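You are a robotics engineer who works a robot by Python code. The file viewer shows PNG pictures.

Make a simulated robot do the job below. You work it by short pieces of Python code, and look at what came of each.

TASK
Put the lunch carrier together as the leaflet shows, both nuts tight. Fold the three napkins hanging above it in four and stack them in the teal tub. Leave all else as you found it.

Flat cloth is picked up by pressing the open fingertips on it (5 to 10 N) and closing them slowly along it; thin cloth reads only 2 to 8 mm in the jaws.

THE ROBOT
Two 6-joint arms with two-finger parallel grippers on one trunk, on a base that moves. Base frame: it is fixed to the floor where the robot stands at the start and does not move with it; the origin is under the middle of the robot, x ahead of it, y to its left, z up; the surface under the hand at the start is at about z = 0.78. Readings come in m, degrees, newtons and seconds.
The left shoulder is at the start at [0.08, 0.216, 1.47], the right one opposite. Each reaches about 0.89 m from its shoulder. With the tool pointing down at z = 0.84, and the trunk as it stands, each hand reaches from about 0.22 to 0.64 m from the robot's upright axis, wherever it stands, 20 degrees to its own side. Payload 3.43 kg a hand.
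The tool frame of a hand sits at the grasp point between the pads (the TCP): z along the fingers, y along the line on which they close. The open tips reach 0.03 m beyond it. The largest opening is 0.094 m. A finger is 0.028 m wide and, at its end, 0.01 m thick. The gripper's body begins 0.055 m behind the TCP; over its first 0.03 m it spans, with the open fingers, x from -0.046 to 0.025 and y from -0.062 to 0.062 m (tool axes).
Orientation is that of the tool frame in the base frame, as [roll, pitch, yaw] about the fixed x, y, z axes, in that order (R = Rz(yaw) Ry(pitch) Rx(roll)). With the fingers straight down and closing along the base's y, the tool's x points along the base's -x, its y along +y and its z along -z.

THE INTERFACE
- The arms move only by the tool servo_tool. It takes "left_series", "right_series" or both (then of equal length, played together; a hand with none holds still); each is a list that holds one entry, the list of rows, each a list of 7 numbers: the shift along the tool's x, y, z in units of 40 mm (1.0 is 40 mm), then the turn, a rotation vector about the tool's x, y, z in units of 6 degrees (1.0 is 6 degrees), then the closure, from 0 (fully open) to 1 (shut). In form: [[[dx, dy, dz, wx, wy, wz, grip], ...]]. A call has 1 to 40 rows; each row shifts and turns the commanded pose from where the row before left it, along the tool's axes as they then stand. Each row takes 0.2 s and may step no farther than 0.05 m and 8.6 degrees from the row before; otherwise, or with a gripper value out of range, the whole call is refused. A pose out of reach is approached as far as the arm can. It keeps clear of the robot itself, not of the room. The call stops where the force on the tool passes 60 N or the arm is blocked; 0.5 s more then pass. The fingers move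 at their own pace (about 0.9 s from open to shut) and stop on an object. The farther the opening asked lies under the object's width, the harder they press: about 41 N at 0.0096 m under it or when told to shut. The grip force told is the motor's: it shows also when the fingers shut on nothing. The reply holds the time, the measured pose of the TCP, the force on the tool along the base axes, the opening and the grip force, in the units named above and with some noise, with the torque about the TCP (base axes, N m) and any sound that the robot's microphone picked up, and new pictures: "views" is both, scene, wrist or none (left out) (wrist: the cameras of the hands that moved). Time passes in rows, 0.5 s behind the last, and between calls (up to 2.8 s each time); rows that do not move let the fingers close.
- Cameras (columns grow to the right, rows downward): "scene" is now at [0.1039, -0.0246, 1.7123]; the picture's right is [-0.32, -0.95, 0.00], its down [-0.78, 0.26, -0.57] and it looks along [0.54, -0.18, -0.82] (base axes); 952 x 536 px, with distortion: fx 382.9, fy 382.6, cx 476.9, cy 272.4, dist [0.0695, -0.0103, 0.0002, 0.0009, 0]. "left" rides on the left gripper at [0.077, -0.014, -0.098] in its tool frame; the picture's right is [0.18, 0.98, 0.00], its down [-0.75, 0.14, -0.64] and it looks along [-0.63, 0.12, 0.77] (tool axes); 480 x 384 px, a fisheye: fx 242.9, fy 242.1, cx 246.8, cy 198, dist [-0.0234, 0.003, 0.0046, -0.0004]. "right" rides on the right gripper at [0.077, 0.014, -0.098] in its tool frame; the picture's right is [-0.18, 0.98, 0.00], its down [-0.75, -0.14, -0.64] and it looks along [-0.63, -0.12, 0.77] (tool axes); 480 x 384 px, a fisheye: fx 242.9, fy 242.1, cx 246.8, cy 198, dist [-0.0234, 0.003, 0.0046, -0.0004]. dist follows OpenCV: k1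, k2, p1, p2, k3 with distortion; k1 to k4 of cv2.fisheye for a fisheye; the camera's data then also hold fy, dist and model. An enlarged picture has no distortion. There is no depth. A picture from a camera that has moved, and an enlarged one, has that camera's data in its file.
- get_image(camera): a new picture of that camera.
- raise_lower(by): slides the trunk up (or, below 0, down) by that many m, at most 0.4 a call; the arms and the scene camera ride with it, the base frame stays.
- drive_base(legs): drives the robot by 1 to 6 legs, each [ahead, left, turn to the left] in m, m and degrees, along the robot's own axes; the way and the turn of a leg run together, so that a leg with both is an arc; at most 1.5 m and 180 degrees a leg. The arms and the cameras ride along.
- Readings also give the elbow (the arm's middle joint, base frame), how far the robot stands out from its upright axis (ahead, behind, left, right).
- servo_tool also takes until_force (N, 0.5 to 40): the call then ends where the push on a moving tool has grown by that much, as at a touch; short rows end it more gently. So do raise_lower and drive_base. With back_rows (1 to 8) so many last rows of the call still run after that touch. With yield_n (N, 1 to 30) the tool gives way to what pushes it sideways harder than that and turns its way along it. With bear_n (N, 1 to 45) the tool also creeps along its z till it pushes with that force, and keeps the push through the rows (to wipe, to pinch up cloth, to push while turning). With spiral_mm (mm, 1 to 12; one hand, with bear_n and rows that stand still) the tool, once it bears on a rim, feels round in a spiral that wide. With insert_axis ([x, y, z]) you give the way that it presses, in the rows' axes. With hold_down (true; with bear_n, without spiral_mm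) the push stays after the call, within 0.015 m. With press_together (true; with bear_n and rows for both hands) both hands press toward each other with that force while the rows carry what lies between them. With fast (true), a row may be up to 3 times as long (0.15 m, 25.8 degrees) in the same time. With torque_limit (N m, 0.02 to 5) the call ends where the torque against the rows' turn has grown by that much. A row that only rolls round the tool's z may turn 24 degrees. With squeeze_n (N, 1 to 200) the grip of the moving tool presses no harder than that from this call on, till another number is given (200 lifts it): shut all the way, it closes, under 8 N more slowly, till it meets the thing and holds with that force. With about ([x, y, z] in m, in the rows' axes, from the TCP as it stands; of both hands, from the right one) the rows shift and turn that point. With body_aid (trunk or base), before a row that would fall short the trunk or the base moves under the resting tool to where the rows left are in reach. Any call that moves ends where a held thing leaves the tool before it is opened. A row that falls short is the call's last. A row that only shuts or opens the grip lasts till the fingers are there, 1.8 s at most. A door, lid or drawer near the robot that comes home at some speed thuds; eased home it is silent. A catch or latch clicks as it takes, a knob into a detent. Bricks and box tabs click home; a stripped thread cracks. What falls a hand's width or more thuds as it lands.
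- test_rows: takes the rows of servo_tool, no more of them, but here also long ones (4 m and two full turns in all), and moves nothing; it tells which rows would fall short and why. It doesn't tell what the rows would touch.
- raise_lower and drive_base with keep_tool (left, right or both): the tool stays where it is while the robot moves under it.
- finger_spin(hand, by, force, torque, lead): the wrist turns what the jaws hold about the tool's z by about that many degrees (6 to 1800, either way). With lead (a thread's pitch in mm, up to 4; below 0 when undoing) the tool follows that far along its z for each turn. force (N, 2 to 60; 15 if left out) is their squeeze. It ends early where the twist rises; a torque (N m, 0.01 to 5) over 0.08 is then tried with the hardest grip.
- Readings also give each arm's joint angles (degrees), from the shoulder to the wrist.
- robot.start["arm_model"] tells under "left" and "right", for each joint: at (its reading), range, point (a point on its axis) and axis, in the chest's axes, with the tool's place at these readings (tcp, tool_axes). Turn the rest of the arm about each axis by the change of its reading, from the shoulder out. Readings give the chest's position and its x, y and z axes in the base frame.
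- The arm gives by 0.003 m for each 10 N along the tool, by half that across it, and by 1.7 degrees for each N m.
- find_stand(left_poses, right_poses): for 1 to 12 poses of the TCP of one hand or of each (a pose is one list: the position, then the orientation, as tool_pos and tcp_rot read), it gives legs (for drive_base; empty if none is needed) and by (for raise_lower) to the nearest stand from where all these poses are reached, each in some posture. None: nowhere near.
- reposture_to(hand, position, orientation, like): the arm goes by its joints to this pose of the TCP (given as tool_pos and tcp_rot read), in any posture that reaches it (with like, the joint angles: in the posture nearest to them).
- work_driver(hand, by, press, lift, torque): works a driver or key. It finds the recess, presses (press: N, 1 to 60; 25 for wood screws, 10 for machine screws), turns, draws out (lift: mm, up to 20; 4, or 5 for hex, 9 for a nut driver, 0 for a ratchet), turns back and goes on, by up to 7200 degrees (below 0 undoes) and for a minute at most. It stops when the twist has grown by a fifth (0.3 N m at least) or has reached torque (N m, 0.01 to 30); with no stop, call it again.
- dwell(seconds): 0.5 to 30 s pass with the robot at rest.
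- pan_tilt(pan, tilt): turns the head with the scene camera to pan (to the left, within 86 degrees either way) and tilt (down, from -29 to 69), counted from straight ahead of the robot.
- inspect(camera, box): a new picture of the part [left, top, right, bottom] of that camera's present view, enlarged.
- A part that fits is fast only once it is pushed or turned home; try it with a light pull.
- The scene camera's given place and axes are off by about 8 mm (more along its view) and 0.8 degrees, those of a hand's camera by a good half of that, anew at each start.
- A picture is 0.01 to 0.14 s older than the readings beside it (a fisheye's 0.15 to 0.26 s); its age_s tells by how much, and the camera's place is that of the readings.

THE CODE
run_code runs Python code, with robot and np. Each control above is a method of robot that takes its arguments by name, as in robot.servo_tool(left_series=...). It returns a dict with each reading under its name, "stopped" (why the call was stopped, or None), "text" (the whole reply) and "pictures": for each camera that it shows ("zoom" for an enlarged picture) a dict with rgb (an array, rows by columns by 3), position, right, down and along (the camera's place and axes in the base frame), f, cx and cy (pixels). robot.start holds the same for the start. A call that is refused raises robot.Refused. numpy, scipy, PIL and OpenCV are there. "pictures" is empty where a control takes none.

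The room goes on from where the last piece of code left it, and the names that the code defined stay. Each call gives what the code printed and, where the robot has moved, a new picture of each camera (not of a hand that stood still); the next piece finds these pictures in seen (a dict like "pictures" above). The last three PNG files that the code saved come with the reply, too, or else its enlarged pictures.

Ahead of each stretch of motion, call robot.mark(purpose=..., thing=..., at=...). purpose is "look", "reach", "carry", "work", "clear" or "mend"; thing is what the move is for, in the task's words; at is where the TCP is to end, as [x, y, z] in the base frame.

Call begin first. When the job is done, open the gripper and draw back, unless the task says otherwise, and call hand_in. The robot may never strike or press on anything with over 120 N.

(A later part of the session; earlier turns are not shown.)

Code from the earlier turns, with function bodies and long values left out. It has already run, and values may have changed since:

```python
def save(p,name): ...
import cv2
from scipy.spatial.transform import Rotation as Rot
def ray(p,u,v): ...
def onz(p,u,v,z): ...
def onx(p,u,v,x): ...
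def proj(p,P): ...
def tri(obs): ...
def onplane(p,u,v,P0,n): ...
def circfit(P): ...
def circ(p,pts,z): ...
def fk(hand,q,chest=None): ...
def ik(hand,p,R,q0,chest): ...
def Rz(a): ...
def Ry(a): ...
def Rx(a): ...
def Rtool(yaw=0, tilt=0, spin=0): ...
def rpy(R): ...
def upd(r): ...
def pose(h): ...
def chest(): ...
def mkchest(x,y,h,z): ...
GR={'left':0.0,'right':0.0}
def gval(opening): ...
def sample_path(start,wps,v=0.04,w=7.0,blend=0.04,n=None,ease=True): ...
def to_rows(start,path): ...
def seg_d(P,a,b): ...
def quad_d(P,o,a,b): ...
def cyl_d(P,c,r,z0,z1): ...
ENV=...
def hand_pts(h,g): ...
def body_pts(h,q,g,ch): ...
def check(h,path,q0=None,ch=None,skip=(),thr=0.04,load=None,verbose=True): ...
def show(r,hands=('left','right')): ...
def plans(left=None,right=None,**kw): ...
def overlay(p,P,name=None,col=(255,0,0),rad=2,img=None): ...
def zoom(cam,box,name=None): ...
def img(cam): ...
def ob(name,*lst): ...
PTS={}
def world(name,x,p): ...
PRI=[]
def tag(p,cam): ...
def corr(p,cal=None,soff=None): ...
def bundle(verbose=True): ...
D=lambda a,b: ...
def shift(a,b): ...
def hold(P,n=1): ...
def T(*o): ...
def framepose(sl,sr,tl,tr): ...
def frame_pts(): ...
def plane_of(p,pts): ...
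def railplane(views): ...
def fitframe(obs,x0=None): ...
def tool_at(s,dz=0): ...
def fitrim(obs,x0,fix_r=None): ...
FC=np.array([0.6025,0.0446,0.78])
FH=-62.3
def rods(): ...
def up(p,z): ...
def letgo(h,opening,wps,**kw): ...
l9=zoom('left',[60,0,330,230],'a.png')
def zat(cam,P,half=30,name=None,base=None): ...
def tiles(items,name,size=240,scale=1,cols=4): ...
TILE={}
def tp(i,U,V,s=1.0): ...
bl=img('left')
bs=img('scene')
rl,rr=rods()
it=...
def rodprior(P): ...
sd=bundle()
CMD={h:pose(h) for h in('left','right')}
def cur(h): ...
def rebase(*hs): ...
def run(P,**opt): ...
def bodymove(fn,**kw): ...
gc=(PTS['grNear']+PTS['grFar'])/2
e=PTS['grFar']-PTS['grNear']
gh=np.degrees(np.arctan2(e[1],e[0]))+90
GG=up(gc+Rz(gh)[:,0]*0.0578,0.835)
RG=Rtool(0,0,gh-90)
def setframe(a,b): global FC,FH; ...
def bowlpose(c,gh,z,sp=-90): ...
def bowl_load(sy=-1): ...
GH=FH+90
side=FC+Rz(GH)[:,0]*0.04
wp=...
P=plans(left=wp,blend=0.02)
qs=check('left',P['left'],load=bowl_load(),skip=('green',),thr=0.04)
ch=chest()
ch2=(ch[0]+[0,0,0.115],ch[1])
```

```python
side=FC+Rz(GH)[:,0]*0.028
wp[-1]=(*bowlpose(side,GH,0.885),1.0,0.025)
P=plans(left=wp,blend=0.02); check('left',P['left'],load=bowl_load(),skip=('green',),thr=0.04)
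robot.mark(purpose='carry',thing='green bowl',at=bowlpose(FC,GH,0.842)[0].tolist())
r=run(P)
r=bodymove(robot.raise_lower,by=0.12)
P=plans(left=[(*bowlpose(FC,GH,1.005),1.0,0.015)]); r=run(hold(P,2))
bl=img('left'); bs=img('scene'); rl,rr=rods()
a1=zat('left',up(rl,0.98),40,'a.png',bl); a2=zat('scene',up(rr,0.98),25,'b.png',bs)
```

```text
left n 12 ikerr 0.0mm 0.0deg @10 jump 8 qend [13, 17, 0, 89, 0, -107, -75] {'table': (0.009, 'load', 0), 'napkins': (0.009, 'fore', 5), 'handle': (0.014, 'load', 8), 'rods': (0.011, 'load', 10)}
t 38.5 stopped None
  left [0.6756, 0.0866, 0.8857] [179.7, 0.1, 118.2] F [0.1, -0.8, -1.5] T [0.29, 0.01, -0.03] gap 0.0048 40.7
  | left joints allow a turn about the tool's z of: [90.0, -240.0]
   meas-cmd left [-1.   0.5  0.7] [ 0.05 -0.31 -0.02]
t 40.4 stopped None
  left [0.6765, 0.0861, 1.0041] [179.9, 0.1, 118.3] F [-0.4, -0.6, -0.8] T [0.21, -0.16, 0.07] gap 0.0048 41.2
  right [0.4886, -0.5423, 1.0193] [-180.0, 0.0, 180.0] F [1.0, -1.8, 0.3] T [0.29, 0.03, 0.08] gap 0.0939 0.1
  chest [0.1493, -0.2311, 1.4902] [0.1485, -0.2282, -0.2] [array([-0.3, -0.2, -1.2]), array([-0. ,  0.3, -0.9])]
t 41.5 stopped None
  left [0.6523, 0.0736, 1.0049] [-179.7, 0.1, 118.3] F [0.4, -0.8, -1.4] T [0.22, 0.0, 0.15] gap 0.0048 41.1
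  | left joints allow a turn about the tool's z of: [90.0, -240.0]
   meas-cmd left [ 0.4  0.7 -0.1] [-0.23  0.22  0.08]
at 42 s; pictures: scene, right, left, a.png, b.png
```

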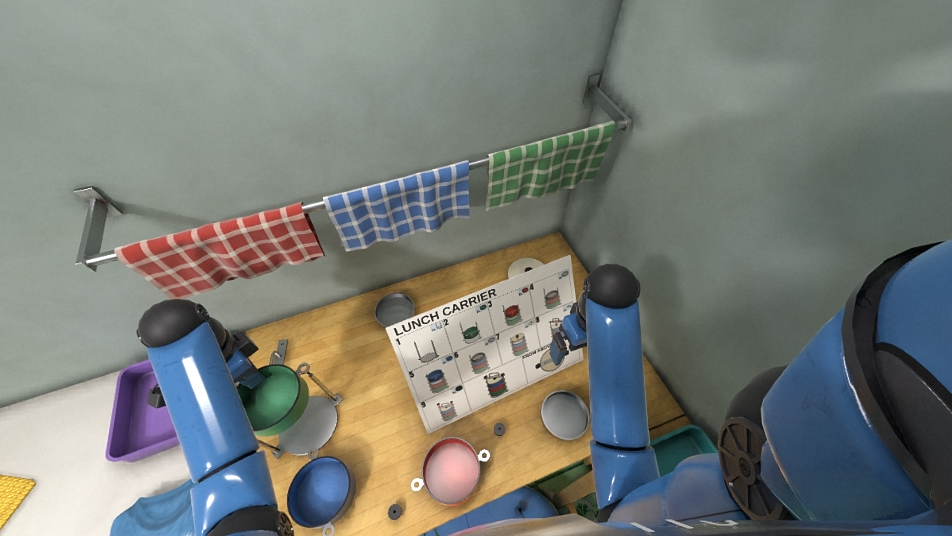

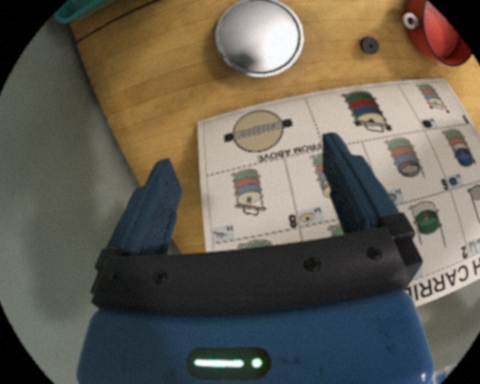

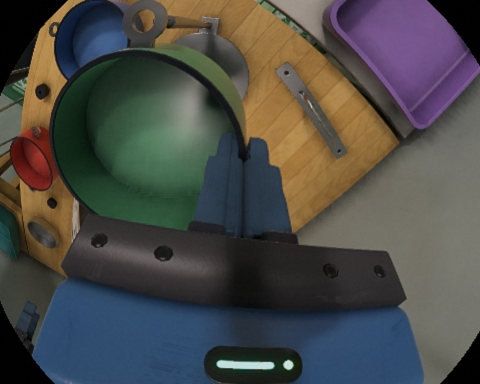

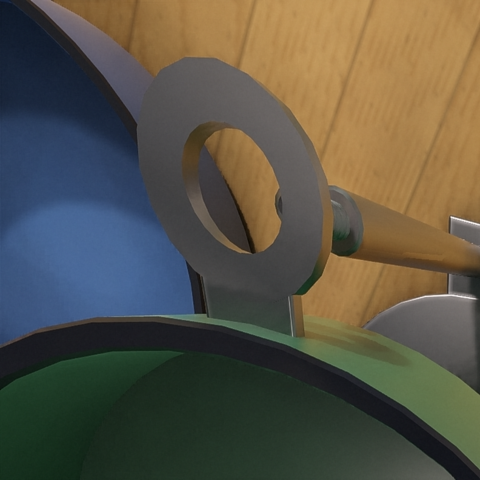

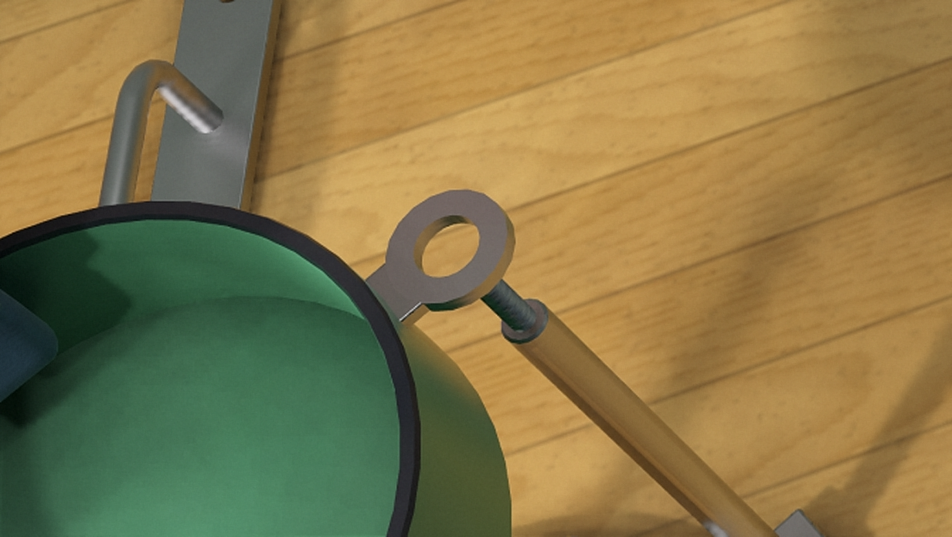

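```python
p,R=pose('left'); ze=p[2]-0.0155
eL=onz(corr(a1),232,187.5,ze); sL=onz(corr(a1),325,217,0.9528); eR=onz(corr(a2),447,246,ze); sR=onz(corr(a2),525,321,0.9528)
print('L ear',eL,'sh',sL,'d',(eL-sL)*1000,'tool',R.T@(eL-p)); print('R ear',eR,'sh',sR,'d',(eR-sR)*1000,'tool',R.T@(eR-p)); print(np.linalg.norm(eL-eR),rl,rr)
print('hole dia by wrist',np.linalg.norm(onz(corr(a1),215,122,ze)-onz(corr(a1),249,253,ze)))
```

```text
L ear [0.5648 0.1115 0.9894] sh [0.5645 0.1109 0.9528] d [ 0.302  0.618 36.6  ] tool [ 0.0749 -0.059   0.0157]
R ear [ 0.6376 -0.019   0.9894] sh [ 0.6361 -0.0201  0.9528] d [ 1.4906  1.0732 36.6   ] tool [-0.0746 -0.0568  0.0159]
0.14943147059972742 [0.566  0.1108 0.78  ] [ 0.636  -0.0196  0.78  ]
hole dia by wrist 0.011824903617321613
at 42 s; pictures: none, as the robot has not moved
```

```python
c=CMD['left'][0]+[-0.0011,-0.0008,0]
P=plans(left=[(up(c,0.995),None,1.0,0.008),(up(c,0.955),None,1.0,0.008),(up(c,0.85),None,1.0,0.02),(up(c,0.835),None,1.0,0.004)],blend=0)
r=run(P,until_force=7)
```

```text
t 49.1 stopped stopped in row 17 (left hand): the force on the tool changed by as much as was asked; the commanded pose now lies on the row's line, as far along as the tool got
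  left [0.6512, 0.0728, 0.8426] [-179.8, -0.1, 118.2] F [-0.5, -2.8, 1.7] T [0.43, -0.03, 0.17] gap 0.0048 41.4
  | left joints allow a turn about the tool's z of: [90.0, -240.0]
  | stopped in row 17 (left hand): the force on the tool changed by as much as was asked; the commanded pose now lies on the row's line, as far along as the tool got
   meas-cmd left [0.4 0.7 7.6] [-0.01  0.22 -0.02]
at 49 s; pictures: scene, left
```

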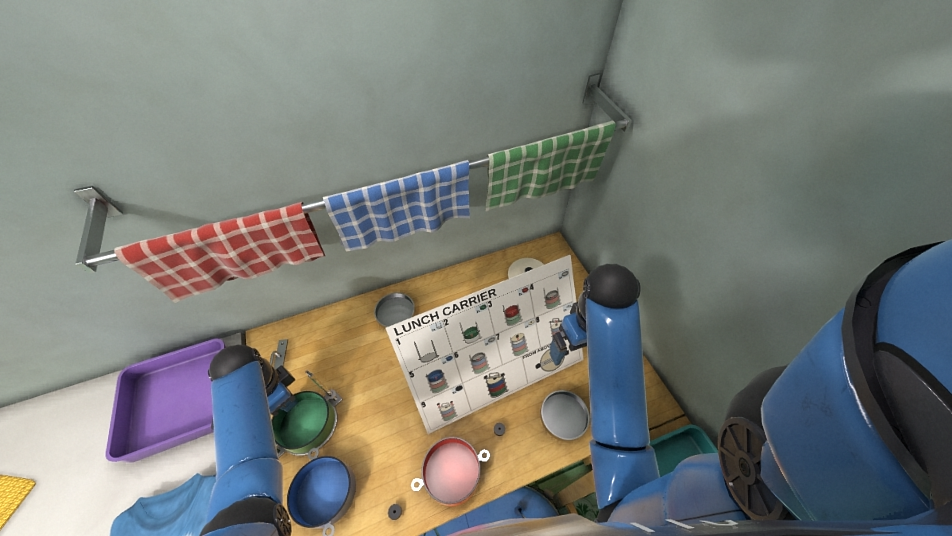

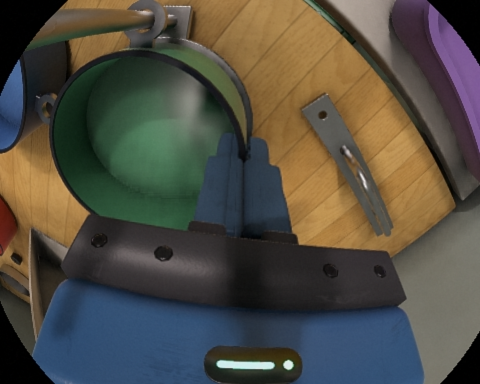

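```python
br=img('right'); bs=img('scene')
p,R=pose('right')
it=[(zat('right',P,20,base=br),P) for P in (PTS['nut2'],PTS['redR'],PTS['leafBL'],np.array([0.532,-0.632,0.78]))]+[(zat('scene',P,25,base=bs),P) for P in (PTS['nut2'],PTS['redR'],PTS['leafBL'],PTS['redL'],PTS['nut1'],PTS['blFar'],PTS['leafTL'],PTS['leafTR'])]
tiles(it,'a.png')
d2s=zoom('scene',[520,375,620,450],'b.png'); d2r=zoom('right',[205,0,315,90],'c.png'); lids=zoom('scene',[490,240,590,300])
```

```text
at 49 s; pictures: a.png, b.png, c.png
```

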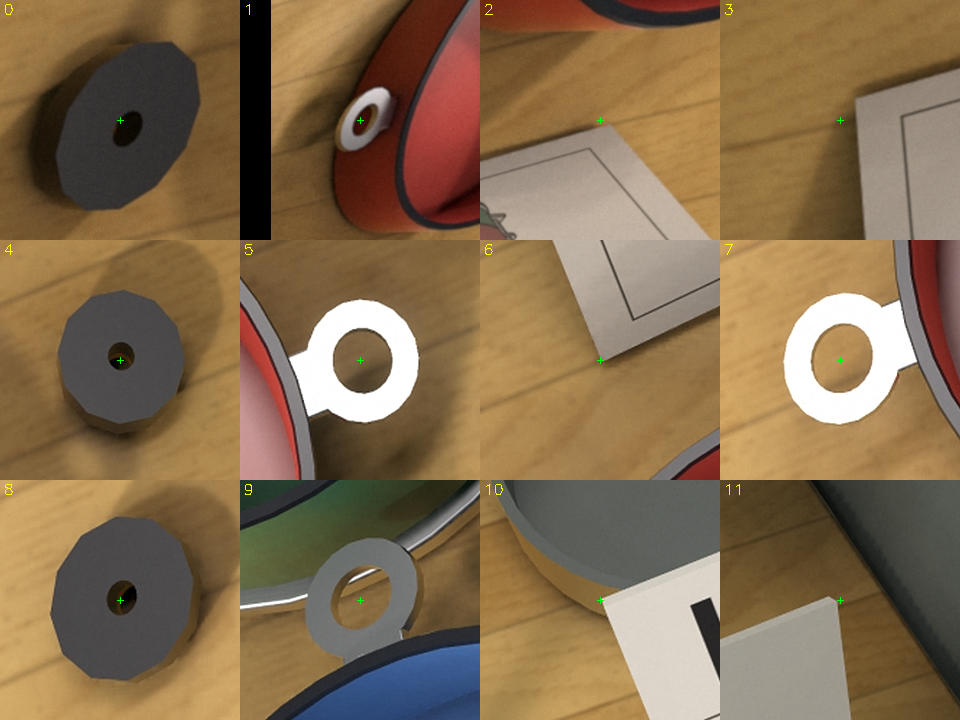

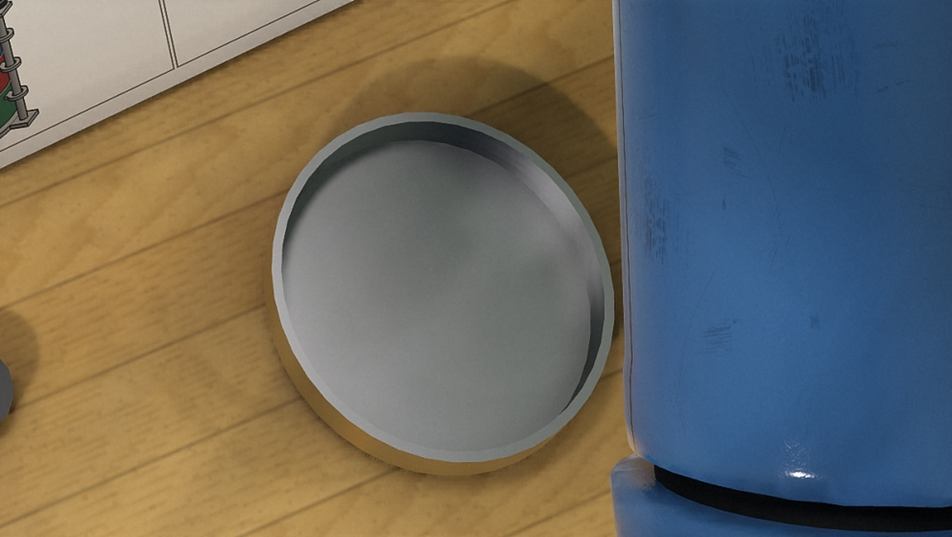

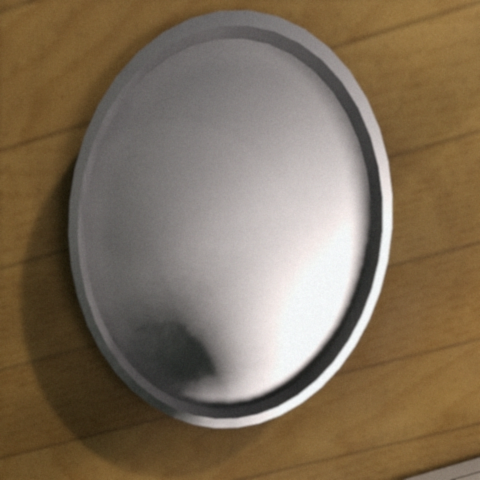

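```python
ob('nut2',tp(0,128,128,2),tp(4,121,356,1.5)); ob('redR',tp(1,365,118,2),tp(5,362.5,360,1.5)); ob('leafBL',tp(2,611,125,3),tp(6,604,359,3)); ob('redL',tp(7,843,358,1.5)); ob('nut1',tp(8,122,597,1.5)); ob('blFar',tp(9,361,597,1.5)); ob('leafTL',tp(10,603,600,2)); ob('leafTR',tp(11,835,600,3))
sd=bundle()
for n in ('tipL2','tipR2','nut1','nut2','redL','redR','blFar','blNear','leafTL','leafTR','leafBL'): print(n,PTS[n],np.round(sd[n]*1000,1))
d2=fitrim([(d2s,[(272,268),(420,111),(614,310),(465,462),(320,152),(545,160),(570,420),(330,402)]),(d2r,[(68,230),(235,10),(393,205),(222,429),(115,75),(345,65),(345,360),(110,355)])],[0.43,-0.53,0.803,0.0545])
fitrim([(d2s,[(281,268),(420,121),(605,310),(465,452)])],[0.43,-0.53,d2[2],0.052])
print(circ(corr(d2s),[(281,268),(420,121),(605,310),(465,452)],d2[2]),'bottom',circ(corr(d2s),[(465,475),(330,422),(400,464),(520,462),(280,345)],0.779))
print('leafBR',onz(corr(TILE[3][0]),*tp(3,855,99)[1:3],0.782))
save(lids,'a.png')
```

```text
scene [-3.2  3.3 13.6] [0.13 0.11 1.14] sd [1.9 1.5 2.3] [0.08 0.11 0.1 ]
left [3.  3.2 1.7] [-0.09  0.26  0.07] sd [0.5 0.4 1.4] [0.06 0.09 0.11]
right [-0.6  0.7 -4.3] [-0.   -0.14 -0.41] sd [2.  1.8 2.2] [0.28 0.28 0.23]
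stands {0: (array([0.3, 1.4]), np.float64(-0.03))}
rms 0.509803831326817 []
tipL2 [0.566  0.1111 0.9743] [1.  1.  1.2]
tipR2 [ 0.6361 -0.0197  0.9742] [0.9 0.7 1.3]
nut1 [ 0.3675 -0.1058  0.7914] [1.  1.  1.6]
nut2 [ 0.4406 -0.3629  0.7915] [1.1 1.  1.6]
redL [ 0.3938 -0.162   0.8181] [1.  0.9 1.5]
redR [ 0.3973 -0.3103  0.818 ] [1.1 1.  1.5]
blFar [0.5247 0.0302 0.8184] [1.2 1.  2.1]
blNear [0.3771 0.0143 0.8184] [1.1 1.1 2.1]
leafTL [ 0.6369 -0.1919  1.0447] [1.5 0.8 2.3]
leafTR [ 0.6756 -0.6119  1.0438] [1.2 1.3 1.4]
leafBL [ 0.4864 -0.206   0.7838] [1.  0.9 2. ]
rim [ 0.4191 -0.5156  0.8021  0.0543] res [-0.1 -0.1 -0.4  0.1 -0.6 -0.3 -0.1 -0.1  0.8 -0.2  0.1  1.3  0.7 -0.3
  0.3 -1.1]
rim [ 0.2584 -0.2544  1.7195  0.    ] res [-0.  0. -0.  0.]
(array([ 0.4188, -0.5154]), np.float64(0.051178859795734305), np.float64(2.484239548111028e-05)) bottom (array([ 0.4193, -0.5179]), np.float64(0.054523738818036405), np.float64(0.00021027355136245957))
leafBR [ 0.5278 -0.6279  0.782 ]
at 49 s; pictures: a.png
```

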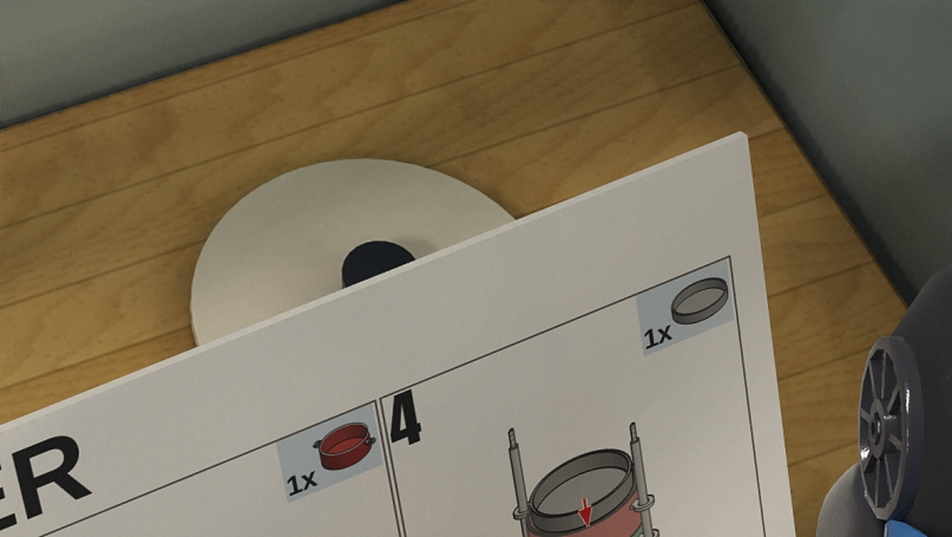

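```python
del ENV['green']
ENV['leaflet']=lambda P:quad_d(P,(0.486,-0.206,0.782),(0.637,-0.192,1.045),(0.526,-0.627,0.782))-0.002
ENV['dish2']=lambda P:cyl_d(P,(0.419,-0.5156),0.0545,0.78,0.805)
STACK=[0.836]; ENV['stack']=lambda P:cyl_d(P,FC,0.06,0.78,STACK[0])
rc=(PTS['redL']+PTS['redR'])/2; e=PTS['redR']-PTS['redL']; rh=np.degrees(np.arctan2(e[1],e[0]))+90; print(rc,rh)
GG,RG=bowlpose(rc,rh,0.835)
p,R=pose('left'); g=gval(0.026)
wp=[(up(p,0.90),R,g,0.03),(up(p+[-0.01,-0.005,0],1.0),R,g),((0.56,0.0,1.02),Rtool(0,0,-68),g),(up(GG+[-0.01,0.03,0],0.98),RG,g),(up(GG,0.90),RG,g),(up(GG,0.872),RG,g,0.02)]
P={'left':sample_path((p,R,g),wp,blend=0.03)}
check('left',P['left'],thr=0.04)
robot.mark(purpose='clear',thing='green bowl',at=up(p,0.9).tolist())
r=run({'left':[(*CMD['left'],g)]})
robot.mark(purpose='reach',thing='red bowl',at=GG.tolist())
r=run(hold(P))
bs=img('scene'); s10=zoom('scene',[240,350,380,470],'a.png')
bl=img('left'); a=np.linspace(0,2*np.pi,36); overlay(corr(bl),np.vstack([np.c_[rc[0]+0.06*np.cos(a),rc[1]+0.06*np.sin(a),0.828+0*a],PTS['redL']]),'b.png',col=(0,255,0),rad=1)
```

```text
[ 0.3956 -0.2361  0.8181] 1.3574645588119552
left n 18 ikerr 0.0mm 0.0deg @1 jump 8 qend [-44, -6, 0, 94, 0, -88, -44] {'leaflet': (0.038, 'hand', 17), 'red': (0.01, 'hand', 17), 'rods': (0.018, 'hand', 0), 'stack': (-0.009, 'hand', 0)}
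t 49.8 stopped None
  left [0.6498, 0.072, 0.8423] [-179.8, -0.1, 118.2] F [-0.7, -2.7, -0.5] T [0.4, 0.0, 0.16] gap 0.0258 0.0
  | left joints allow a turn about the tool's z of: [90.0, -240.0]
   meas-cmd left [-1.4 -0.8 -0.3] [0. 0. 0.]
t 53.8 stopped None
  left [0.4518, -0.2347, 0.8711] [179.8, 0.1, 91.5] F [0.4, -1.2, 1.0] T [0.17, 0.05, 0.16] gap 0.0258 0.0
  | left joints allow a turn about the tool's z of: [120.0, -210.0]
   meas-cmd left [-1.6  0.1 -0.9] [-0.09 -0.2   0.14]
at 54 s; pictures: scene, left, a.png, b.png
```

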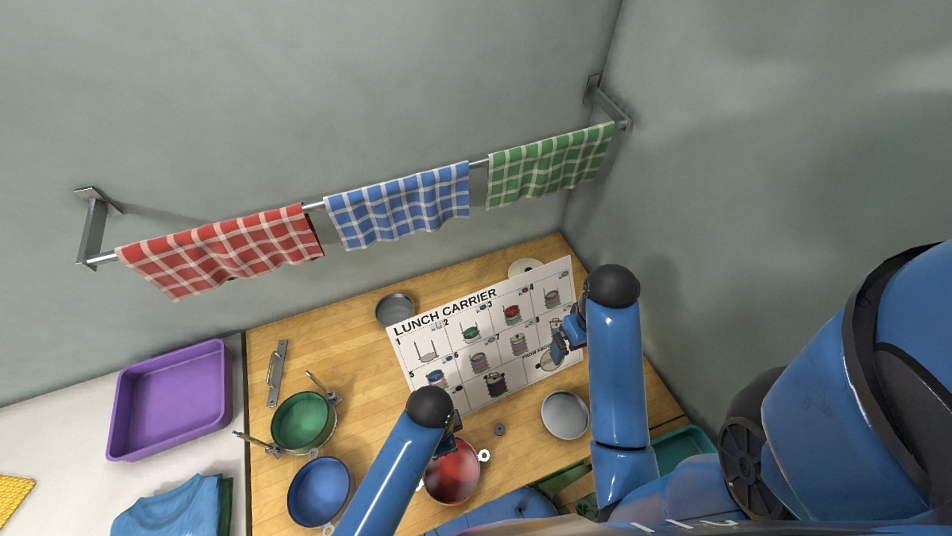

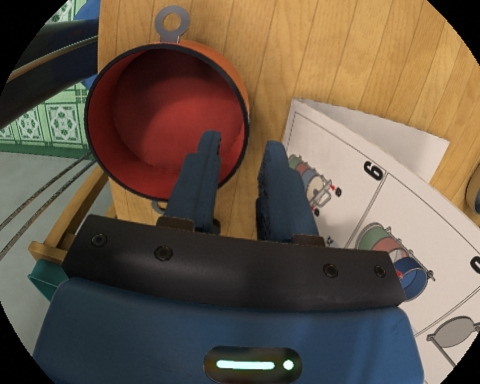

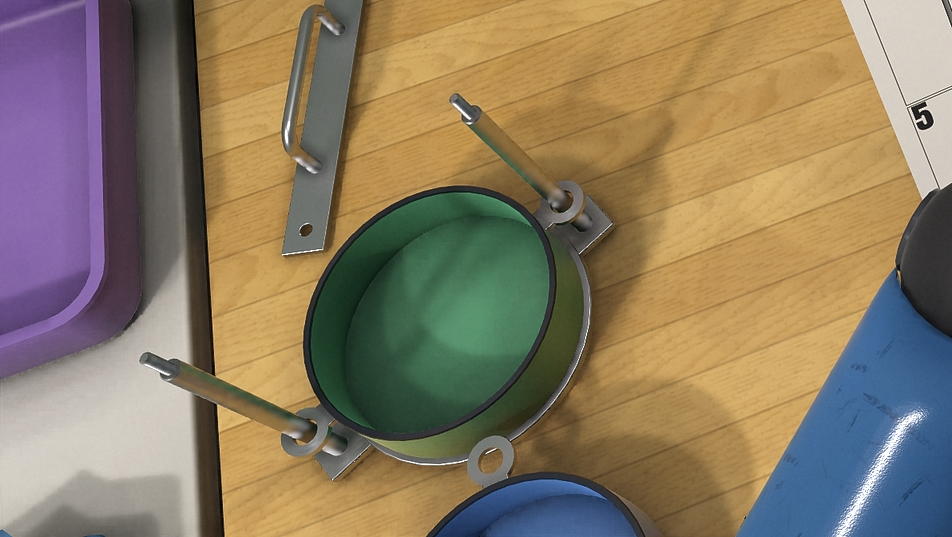

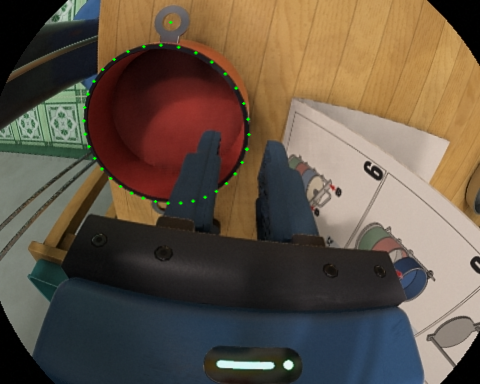

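```python
tL=onz(corr(s10),146,358,0.9743); tR=onz(corr(s10),454,97,0.9743); print(tL,tR,np.linalg.norm(tL-tR)); setframe(tL,tR); GH=FH+90; print(FC,FH)
rebase('left')
P=plans(left=[(GG+[0,0,0.02],RG,None,0.015),(GG,RG,None,0.015)],blend=0.005); P['left']+=[(GG,RG,1.0)]
r=run(P)
u=Rz(GH)[:,0]
wp=[(GG+[-0.003,0.002,0.05],RG,1.0,0.025),(*bowlpose((0.44,-0.14),12,0.985),1.0,0.035),(*bowlpose(FC-u*0.095,GH,1.012),1.0,0.035),(*bowlpose(FC-u*0.03,GH,1.01),1.0,0.025),(*bowlpose(FC,GH,1.003),1.0,0.015)]
P=plans(left=wp,blend=0.025); del ENV['red']
check('left',P['left'],load=bowl_load(),thr=0.04)
```

```text
[0.5654 0.1104 0.9743] [ 0.6364 -0.0195  0.9743] 0.1480002504397091
[0.6009 0.0454 0.78  ] -61.33291674648586
t 55.8 stopped None
  left [0.4534, -0.2347, 0.8352] [179.9, 0.1, 91.1] F [0.7, -1.8, 0.5] T [0.23, 0.23, 0.22] gap 0.0045 40.9
  | left joints allow a turn about the tool's z of: [120.0, -210.0]
   meas-cmd left [0.  0.1 0.2] [-0.1  -0.1  -0.26]
left n 17 ikerr 0.0mm 0.0deg @3 jump 7 qend [12, 13, 0, 95, 0, -108, -73] {'table': (0.011, 'load', 0), 'leaflet': (0.032, 'load', 0), 'rods': (-0.003, 'load', 16)}
at 56 s; pictures: scene, left
```

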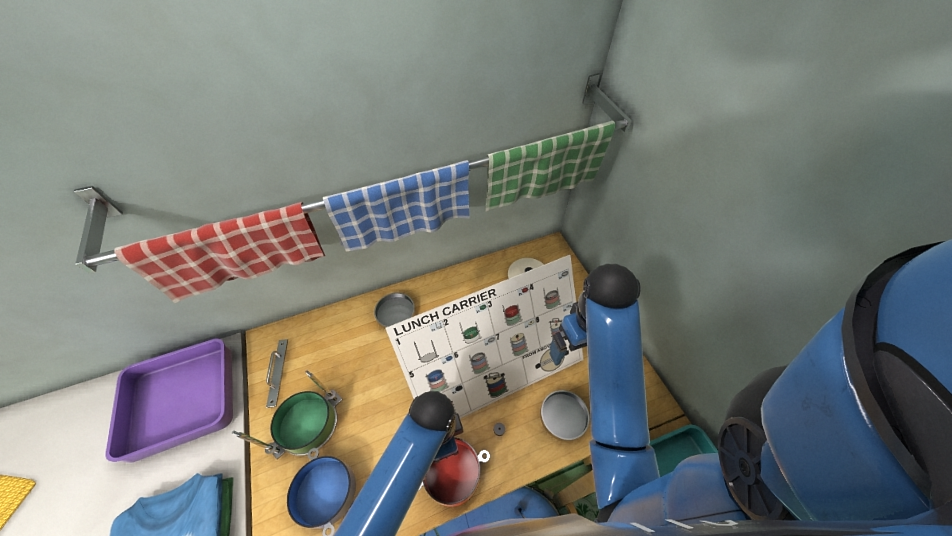

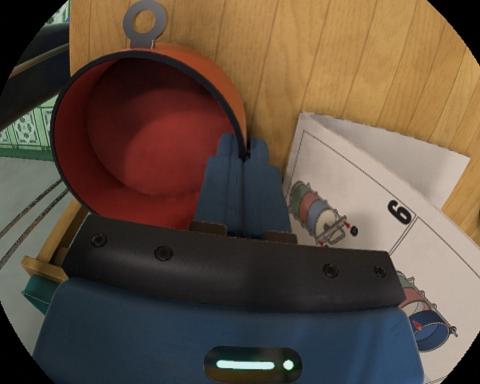

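```python
robot.mark(purpose='carry',thing='red bowl',at=bowlpose(FC,GH,0.89)[0].tolist())
r=run(hold(P,2))
bl=img('left'); bs=img('scene'); rl,rr=rods()
a1=zat('left',up(rl,0.98),40,'a.png',bl); a2=zat('scene',up(rr,0.98),25,'b.png',bs)
```

```text
t 59.7 stopped None
  left [0.6529, 0.0724, 1.0031] [179.7, 0.0, 118.3] F [-0.9, -1.6, -1.2] T [0.16, -0.28, 0.15] gap 0.0045 40.4
  | left joints allow a turn about the tool's z of: [90.0, -240.0]
   meas-cmd left [ 1.3 -0.8  0.1] [ 0.14 -0.26 -0.37]
at 60 s; pictures: scene, left, a.png, b.png
```

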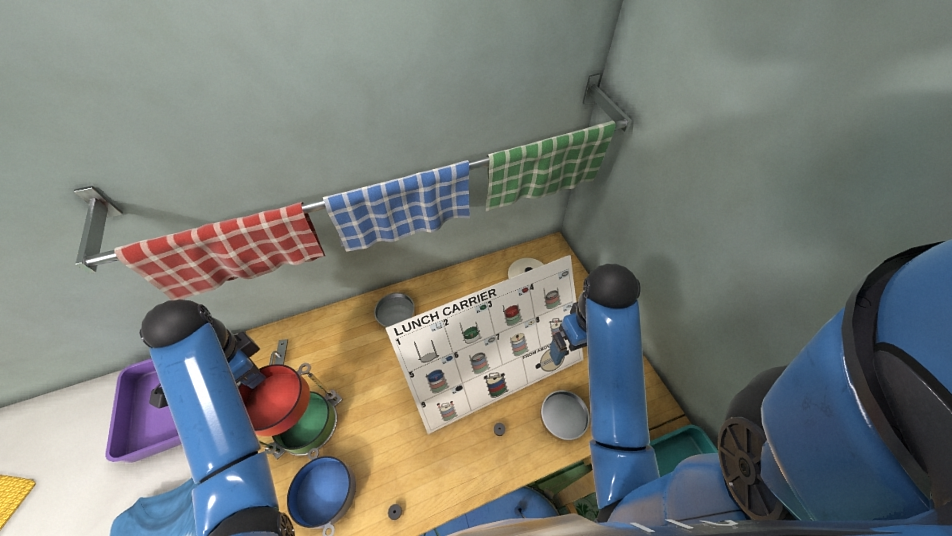

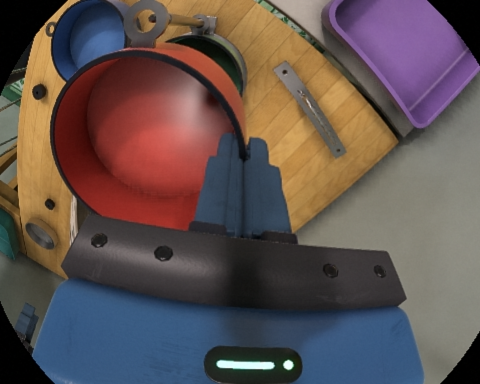

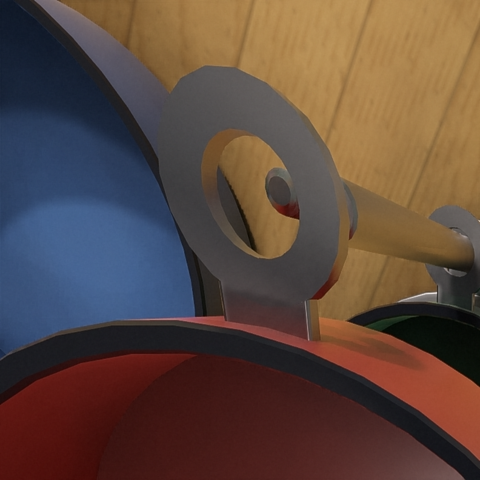

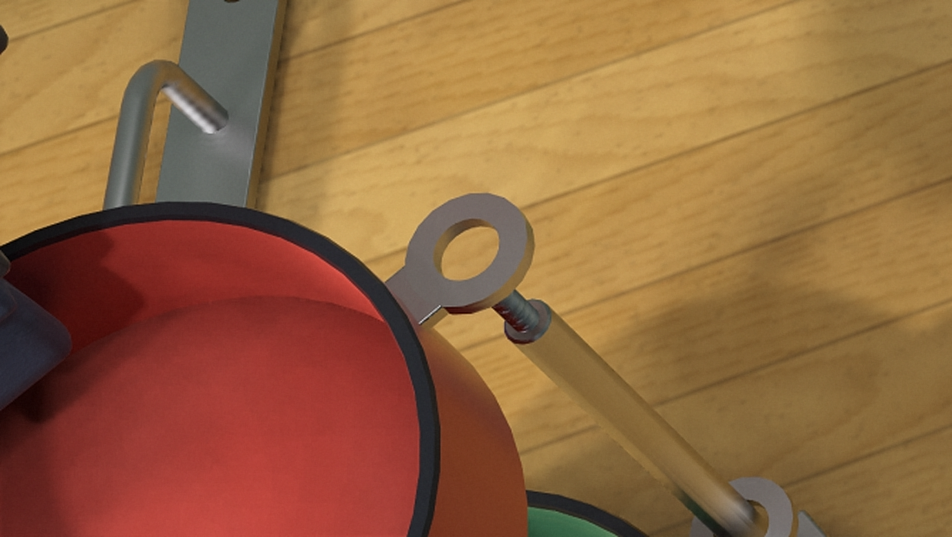

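```python
def align(eL,sL,eR,sR):
    print('L d',np.round((eL-sL)[:2]*1000,1),'R d',np.round((eR-sR)[:2]*1000,1),'ear span',np.linalg.norm((eL-eR)[:2]))
    d=((sL+sR)-(eL+eR))/2; d[2]=0
    da=np.degrees(np.arctan2(*(sR-sL)[1::-1])-np.arctan2(*(eR-eL)[1::-1])); print('shift',d*1000,'turn',da)
    return d,da,(eL+eR)/2
p,R=pose('left'); ze=p[2]-0.016
eL=onz(corr(a1),251,194,ze); sL=onz(corr(a1),278,189,0.9743); eR=onz(corr(a2),466,250,ze); sR=onz(corr(a2),528,322,0.9528)
d,da,c0=align(eL,sL,eR,sR)
def corrected(h,d,da,c0):
    p,R=CMD[h]; Q=Rz(da); return c0+Q@(p-c0)+d,Q@R
c,Rc=corrected('left',d,da,c0)
if np.linalg.norm(d)<0.003 and abs(da)<2:
    P=plans(left=[(up(c,0.995),Rc,1.0,0.008),(up(c,0.955),None,1.0,0.008),(up(c,0.90),None,1.0,0.02),(up(c,0.88),None,1.0,0.004)],blend=0)
    r=run(P,until_force=7)
```

```text
L d [ 1.9 -0.6] R d [ 1.1 -1. ] ear span 0.14938059637677262
shift [-1.4643  0.805   0.    ] turn 0.3342737056733364
t 65.4 stopped stopped in row 15 (left hand): the force on the tool changed by as much as was asked; the commanded pose now lies on the row's line, as far along as the tool got
  left [0.653, 0.0738, 0.8882] [-179.9, 0.0, 118.7] F [-0.2, -0.6, -0.2] T [0.13, -0.12, 0.19] gap 0.0045 40.9
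  | left joints allow a turn about the tool's z of: [100.0, -240.0]
  | stopped in row 15 (left hand): the force on the tool changed by as much as was asked; the commanded pose now lies on the row's line, as far along as the tool got
   meas-cmd left [ 3.  -0.5  8.2] [-0.05  0.09 -0.3 ]
at 65 s; pictures: scene, left
```

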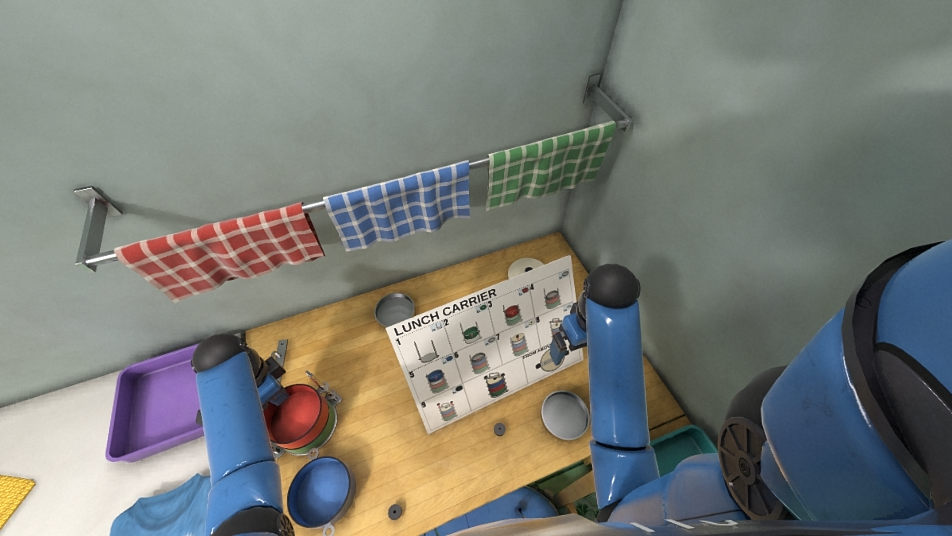

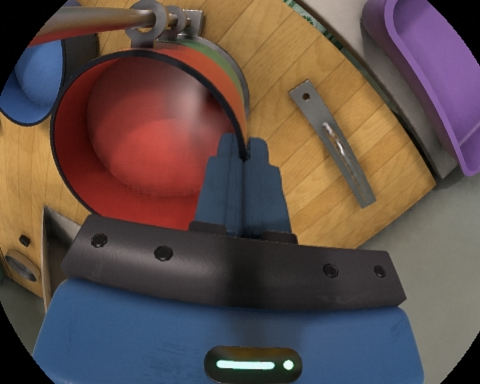

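```python
s11=zoom('scene',[265,365,355,465],'a.png'); l11=zoom('left',[120,0,270,130],'b.png')
r11=zoom('right',[440,60,480,140],'c.png')
```

```text
at 65 s; pictures: a.png, b.png, c.png
```

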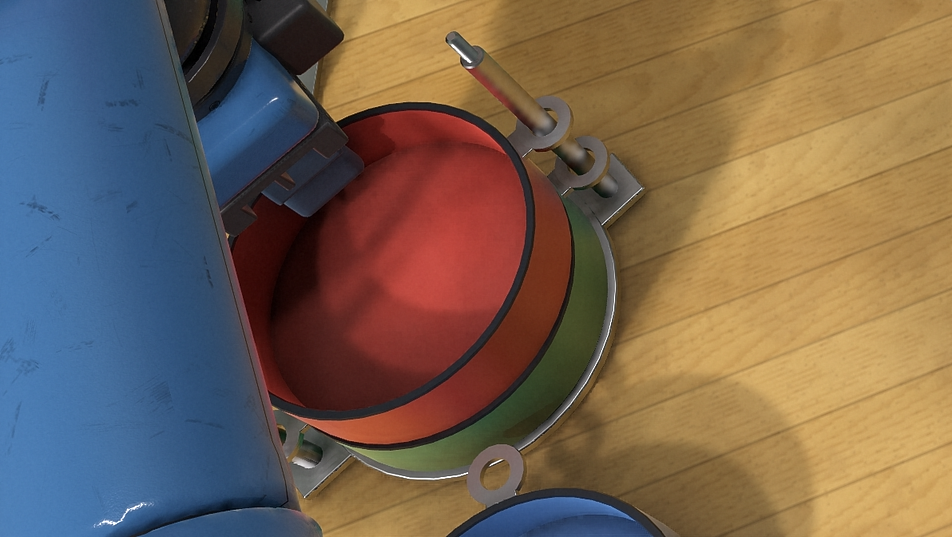

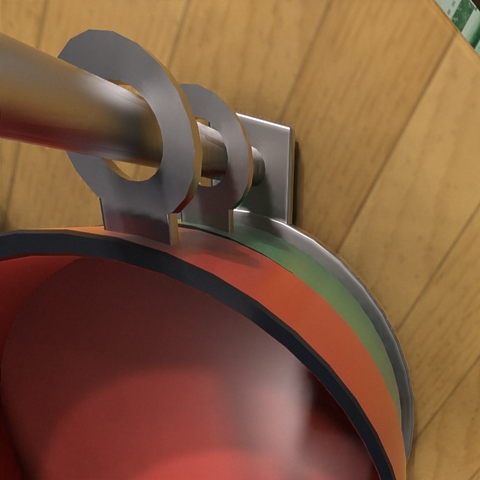

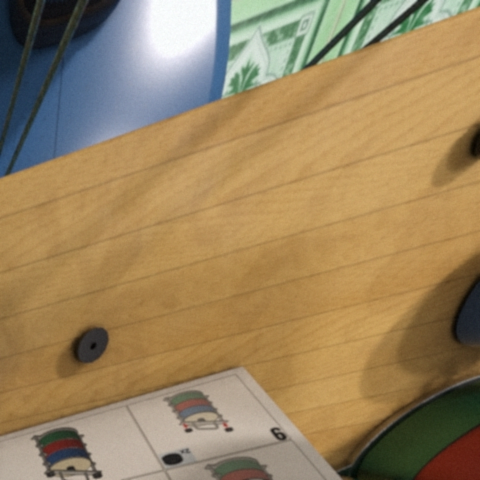

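```python
STACK[0]=0.882
bc=(PTS['blNear']+PTS['blFar'])/2; e=PTS['blFar']-PTS['blNear']; bh=np.degrees(np.arctan2(e[1],e[0]))+90; GB,RB=bowlpose(bc,bh,0.835); print(bc,bh,GB)
p,R=pose('left'); g=gval(0.026)
robot.mark(purpose='clear',thing='red bowl',at=up(p,0.95).tolist())
r=run({'left':[(*CMD['left'],g)]}); rebase()
p,R=pose('left')
D2=np.array([0.419,-0.5160,0.817]); RD=Rtool(0,0,30)
P=plans(left=[(up(p,0.94),R,g,0.03),(up(p+[-0.01,-0.005,0],1.025),R,g),((0.56,0.11,1.04),Rtool(0,3,-30),g),((0.47,0.13,1.03),Rtool(0,12,bh-90),g)],
        right=[(up(D2+[0.01,0,0],0.92),RD,gval(0.066)),(up(D2,0.85),RD,gval(0.066),0.02)],blend=0.03)
for h in P: check(h,P[h],thr=0.04)
robot.mark(purpose='reach',thing='steel dish',at=D2.tolist())
r=run(hold(P))
br=img('right'); a=np.linspace(0,2*np.pi,36); overlay(corr(br),np.c_[D2[0]+0.0543*np.cos(a),D2[1]+0.0543*np.sin(a),0.803+0*a],'b.png',col=(0,255,0),rad=1)
s12=zoom('scene',[225,355,365,475],'a.png')
```

```text
[0.4509 0.0223 0.8184] 96.17195428178938 [0.4447 0.0797 0.835 ]
t 66.2 stopped None
  left [0.6512, 0.0737, 0.8881] [-180.0, 0.0, 118.7] F [-0.7, -1.3, 0.9] T [0.3, 0.07, 0.01] gap 0.0265 0.1
  | left joints allow a turn about the tool's z of: [100.0, -240.0]
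   meas-cmd left [-1.8 -0.1 -0.1] [ 0.05 -0.09  0.  ]
left n 15 ikerr 0.0mm 0.0deg @2 jump 7 qend [36, -15, 0, 130, 7, -105, -28] {'rods': (0.024, 'hand', 0), 'stack': (-0.009, 'hand', 0)}
right n 15 ikerr 0.0mm 0.0deg @7 jump 4 qend [20, -23, 0, 104, 0, -81, -50] {'dish2': (0.015, 'hand', 14)}
t 69.7 stopped None
  left [0.4701, 0.1295, 1.0308] [-178.7, 11.9, -173.7] F [0.4, 0.0, 1.4] T [0.07, 0.12, 0.09] gap 0.0265 0.0
  right [0.4187, -0.5165, 0.8506] [-179.8, 0.1, -149.9] F [1.3, -0.6, 0.6] T [0.15, 0.28, -0.06] gap 0.0671 0.0
  | left joints allow a turn about the tool's z of: [140.0, -200.0]
  | right joints allow a turn about the tool's z of: [220.0, -120.0]
   meas-cmd left [ 0.1 -0.5  0.8] [ 0.01  0.03 -0.01]
   meas-cmd right [-0.3 -0.5  0.6] [-0.12 -0.19  0.1 ]
at 70 s; pictures: scene, right, left, b.png, a.png
```

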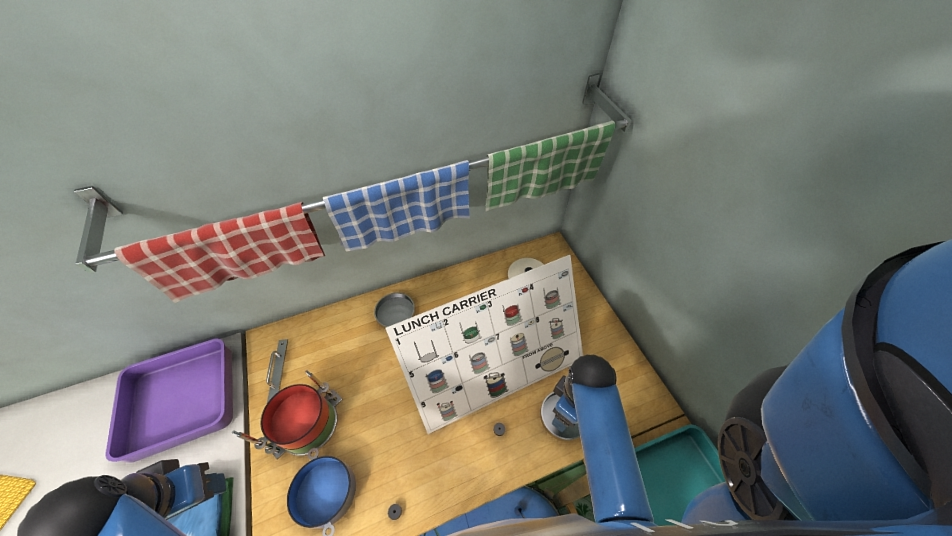

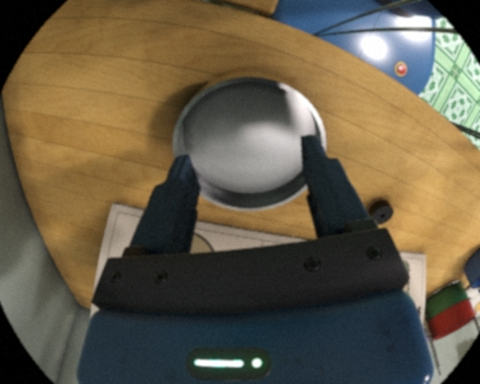

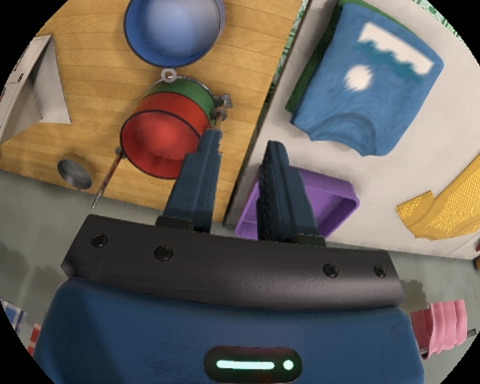

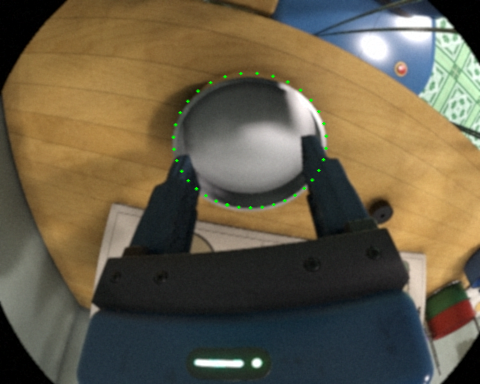

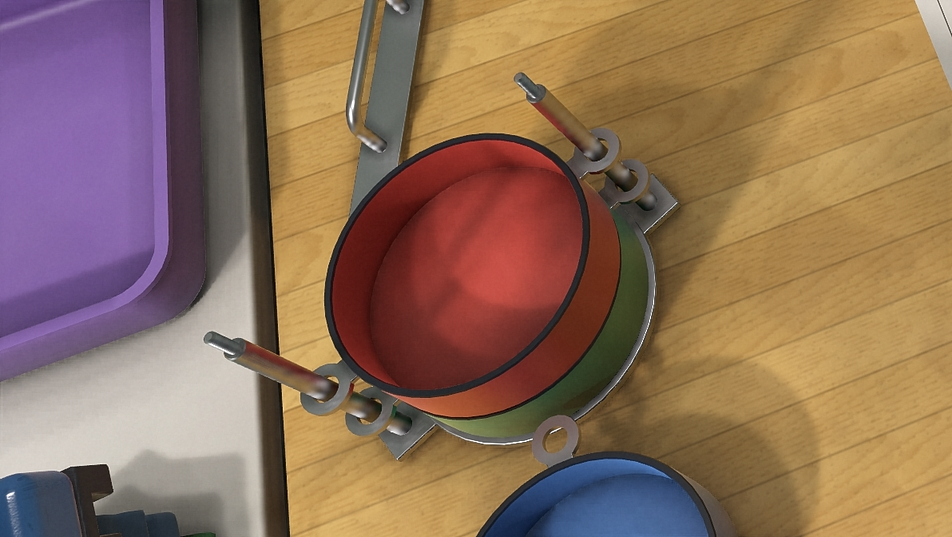

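```python
tL=onz(corr(s12),210,338,0.9743); tR=onz(corr(s12),518,77,0.9743); print(tL,tR,np.linalg.norm(tL-tR)); setframe(tL,tR); GH=FH+90; print(FC,FH)
print('red rim',circ(corr(s12),[(324,300),(490,133),(590,235),(430,396),(375,190),(540,347),(560,160),(350,365)],0.8815))
r12=zoom('right',[165,65,335,220]); r12n=zat('right',PTS['nut2'],20); tub1=zoom('scene',[600,400,760,535])
P=plans(right=[(D2,RD,gval(0.066),0.012)]); P['right']+=[(D2,RD,0.0)]
r=run(P)
robot.mark(purpose='carry',thing='steel dish',at=up(FC,0.875).tolist())
P=plans(right=[(D2+[0,0,0.04],RD,0.0,0.02)]); r=run(hold(P,2))
r13=zoom('right',[130,40,370,250],'a.png'); s13=zoom('scene',[510,370,620,460],'b.png'); save(r12,'c.png')
```

```text
[0.5652 0.1104 0.9743] [ 0.636  -0.0192  0.9743] 0.14770129630908235
[0.6006 0.0456 0.78  ] -61.34097491086586
red rim (array([0.6007, 0.0445]), np.float64(0.06018839887133044), np.float64(0.0009433310991277394))
t 75.6 stopped None
  right [0.4185, -0.5163, 0.8175] [-179.7, 0.1, -149.8] F [0.7, -0.8, 1.4] T [0.06, 0.14, 0.11] gap 0.0827 0.0
  | right joints allow a turn about the tool's z of: [220.0, -120.0]
   meas-cmd right [-0.5 -0.3  0.5] [-0.21 -0.24  0.2 ]
t 77.2 stopped None
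  right [0.4186, -0.5163, 0.8576] [-179.8, 0.1, -149.8] F [0.9, -0.7, -1.2] T [0.03, 0.21, -0.01] gap 0.0827 0.0
  | right joints allow a turn about the tool's z of: [220.0, -120.0]
   meas-cmd right [-0.4 -0.3  0.6] [-0.12 -0.19  0.2 ]
at 78 s; pictures: scene, right, a.png, b.png, c.png
```

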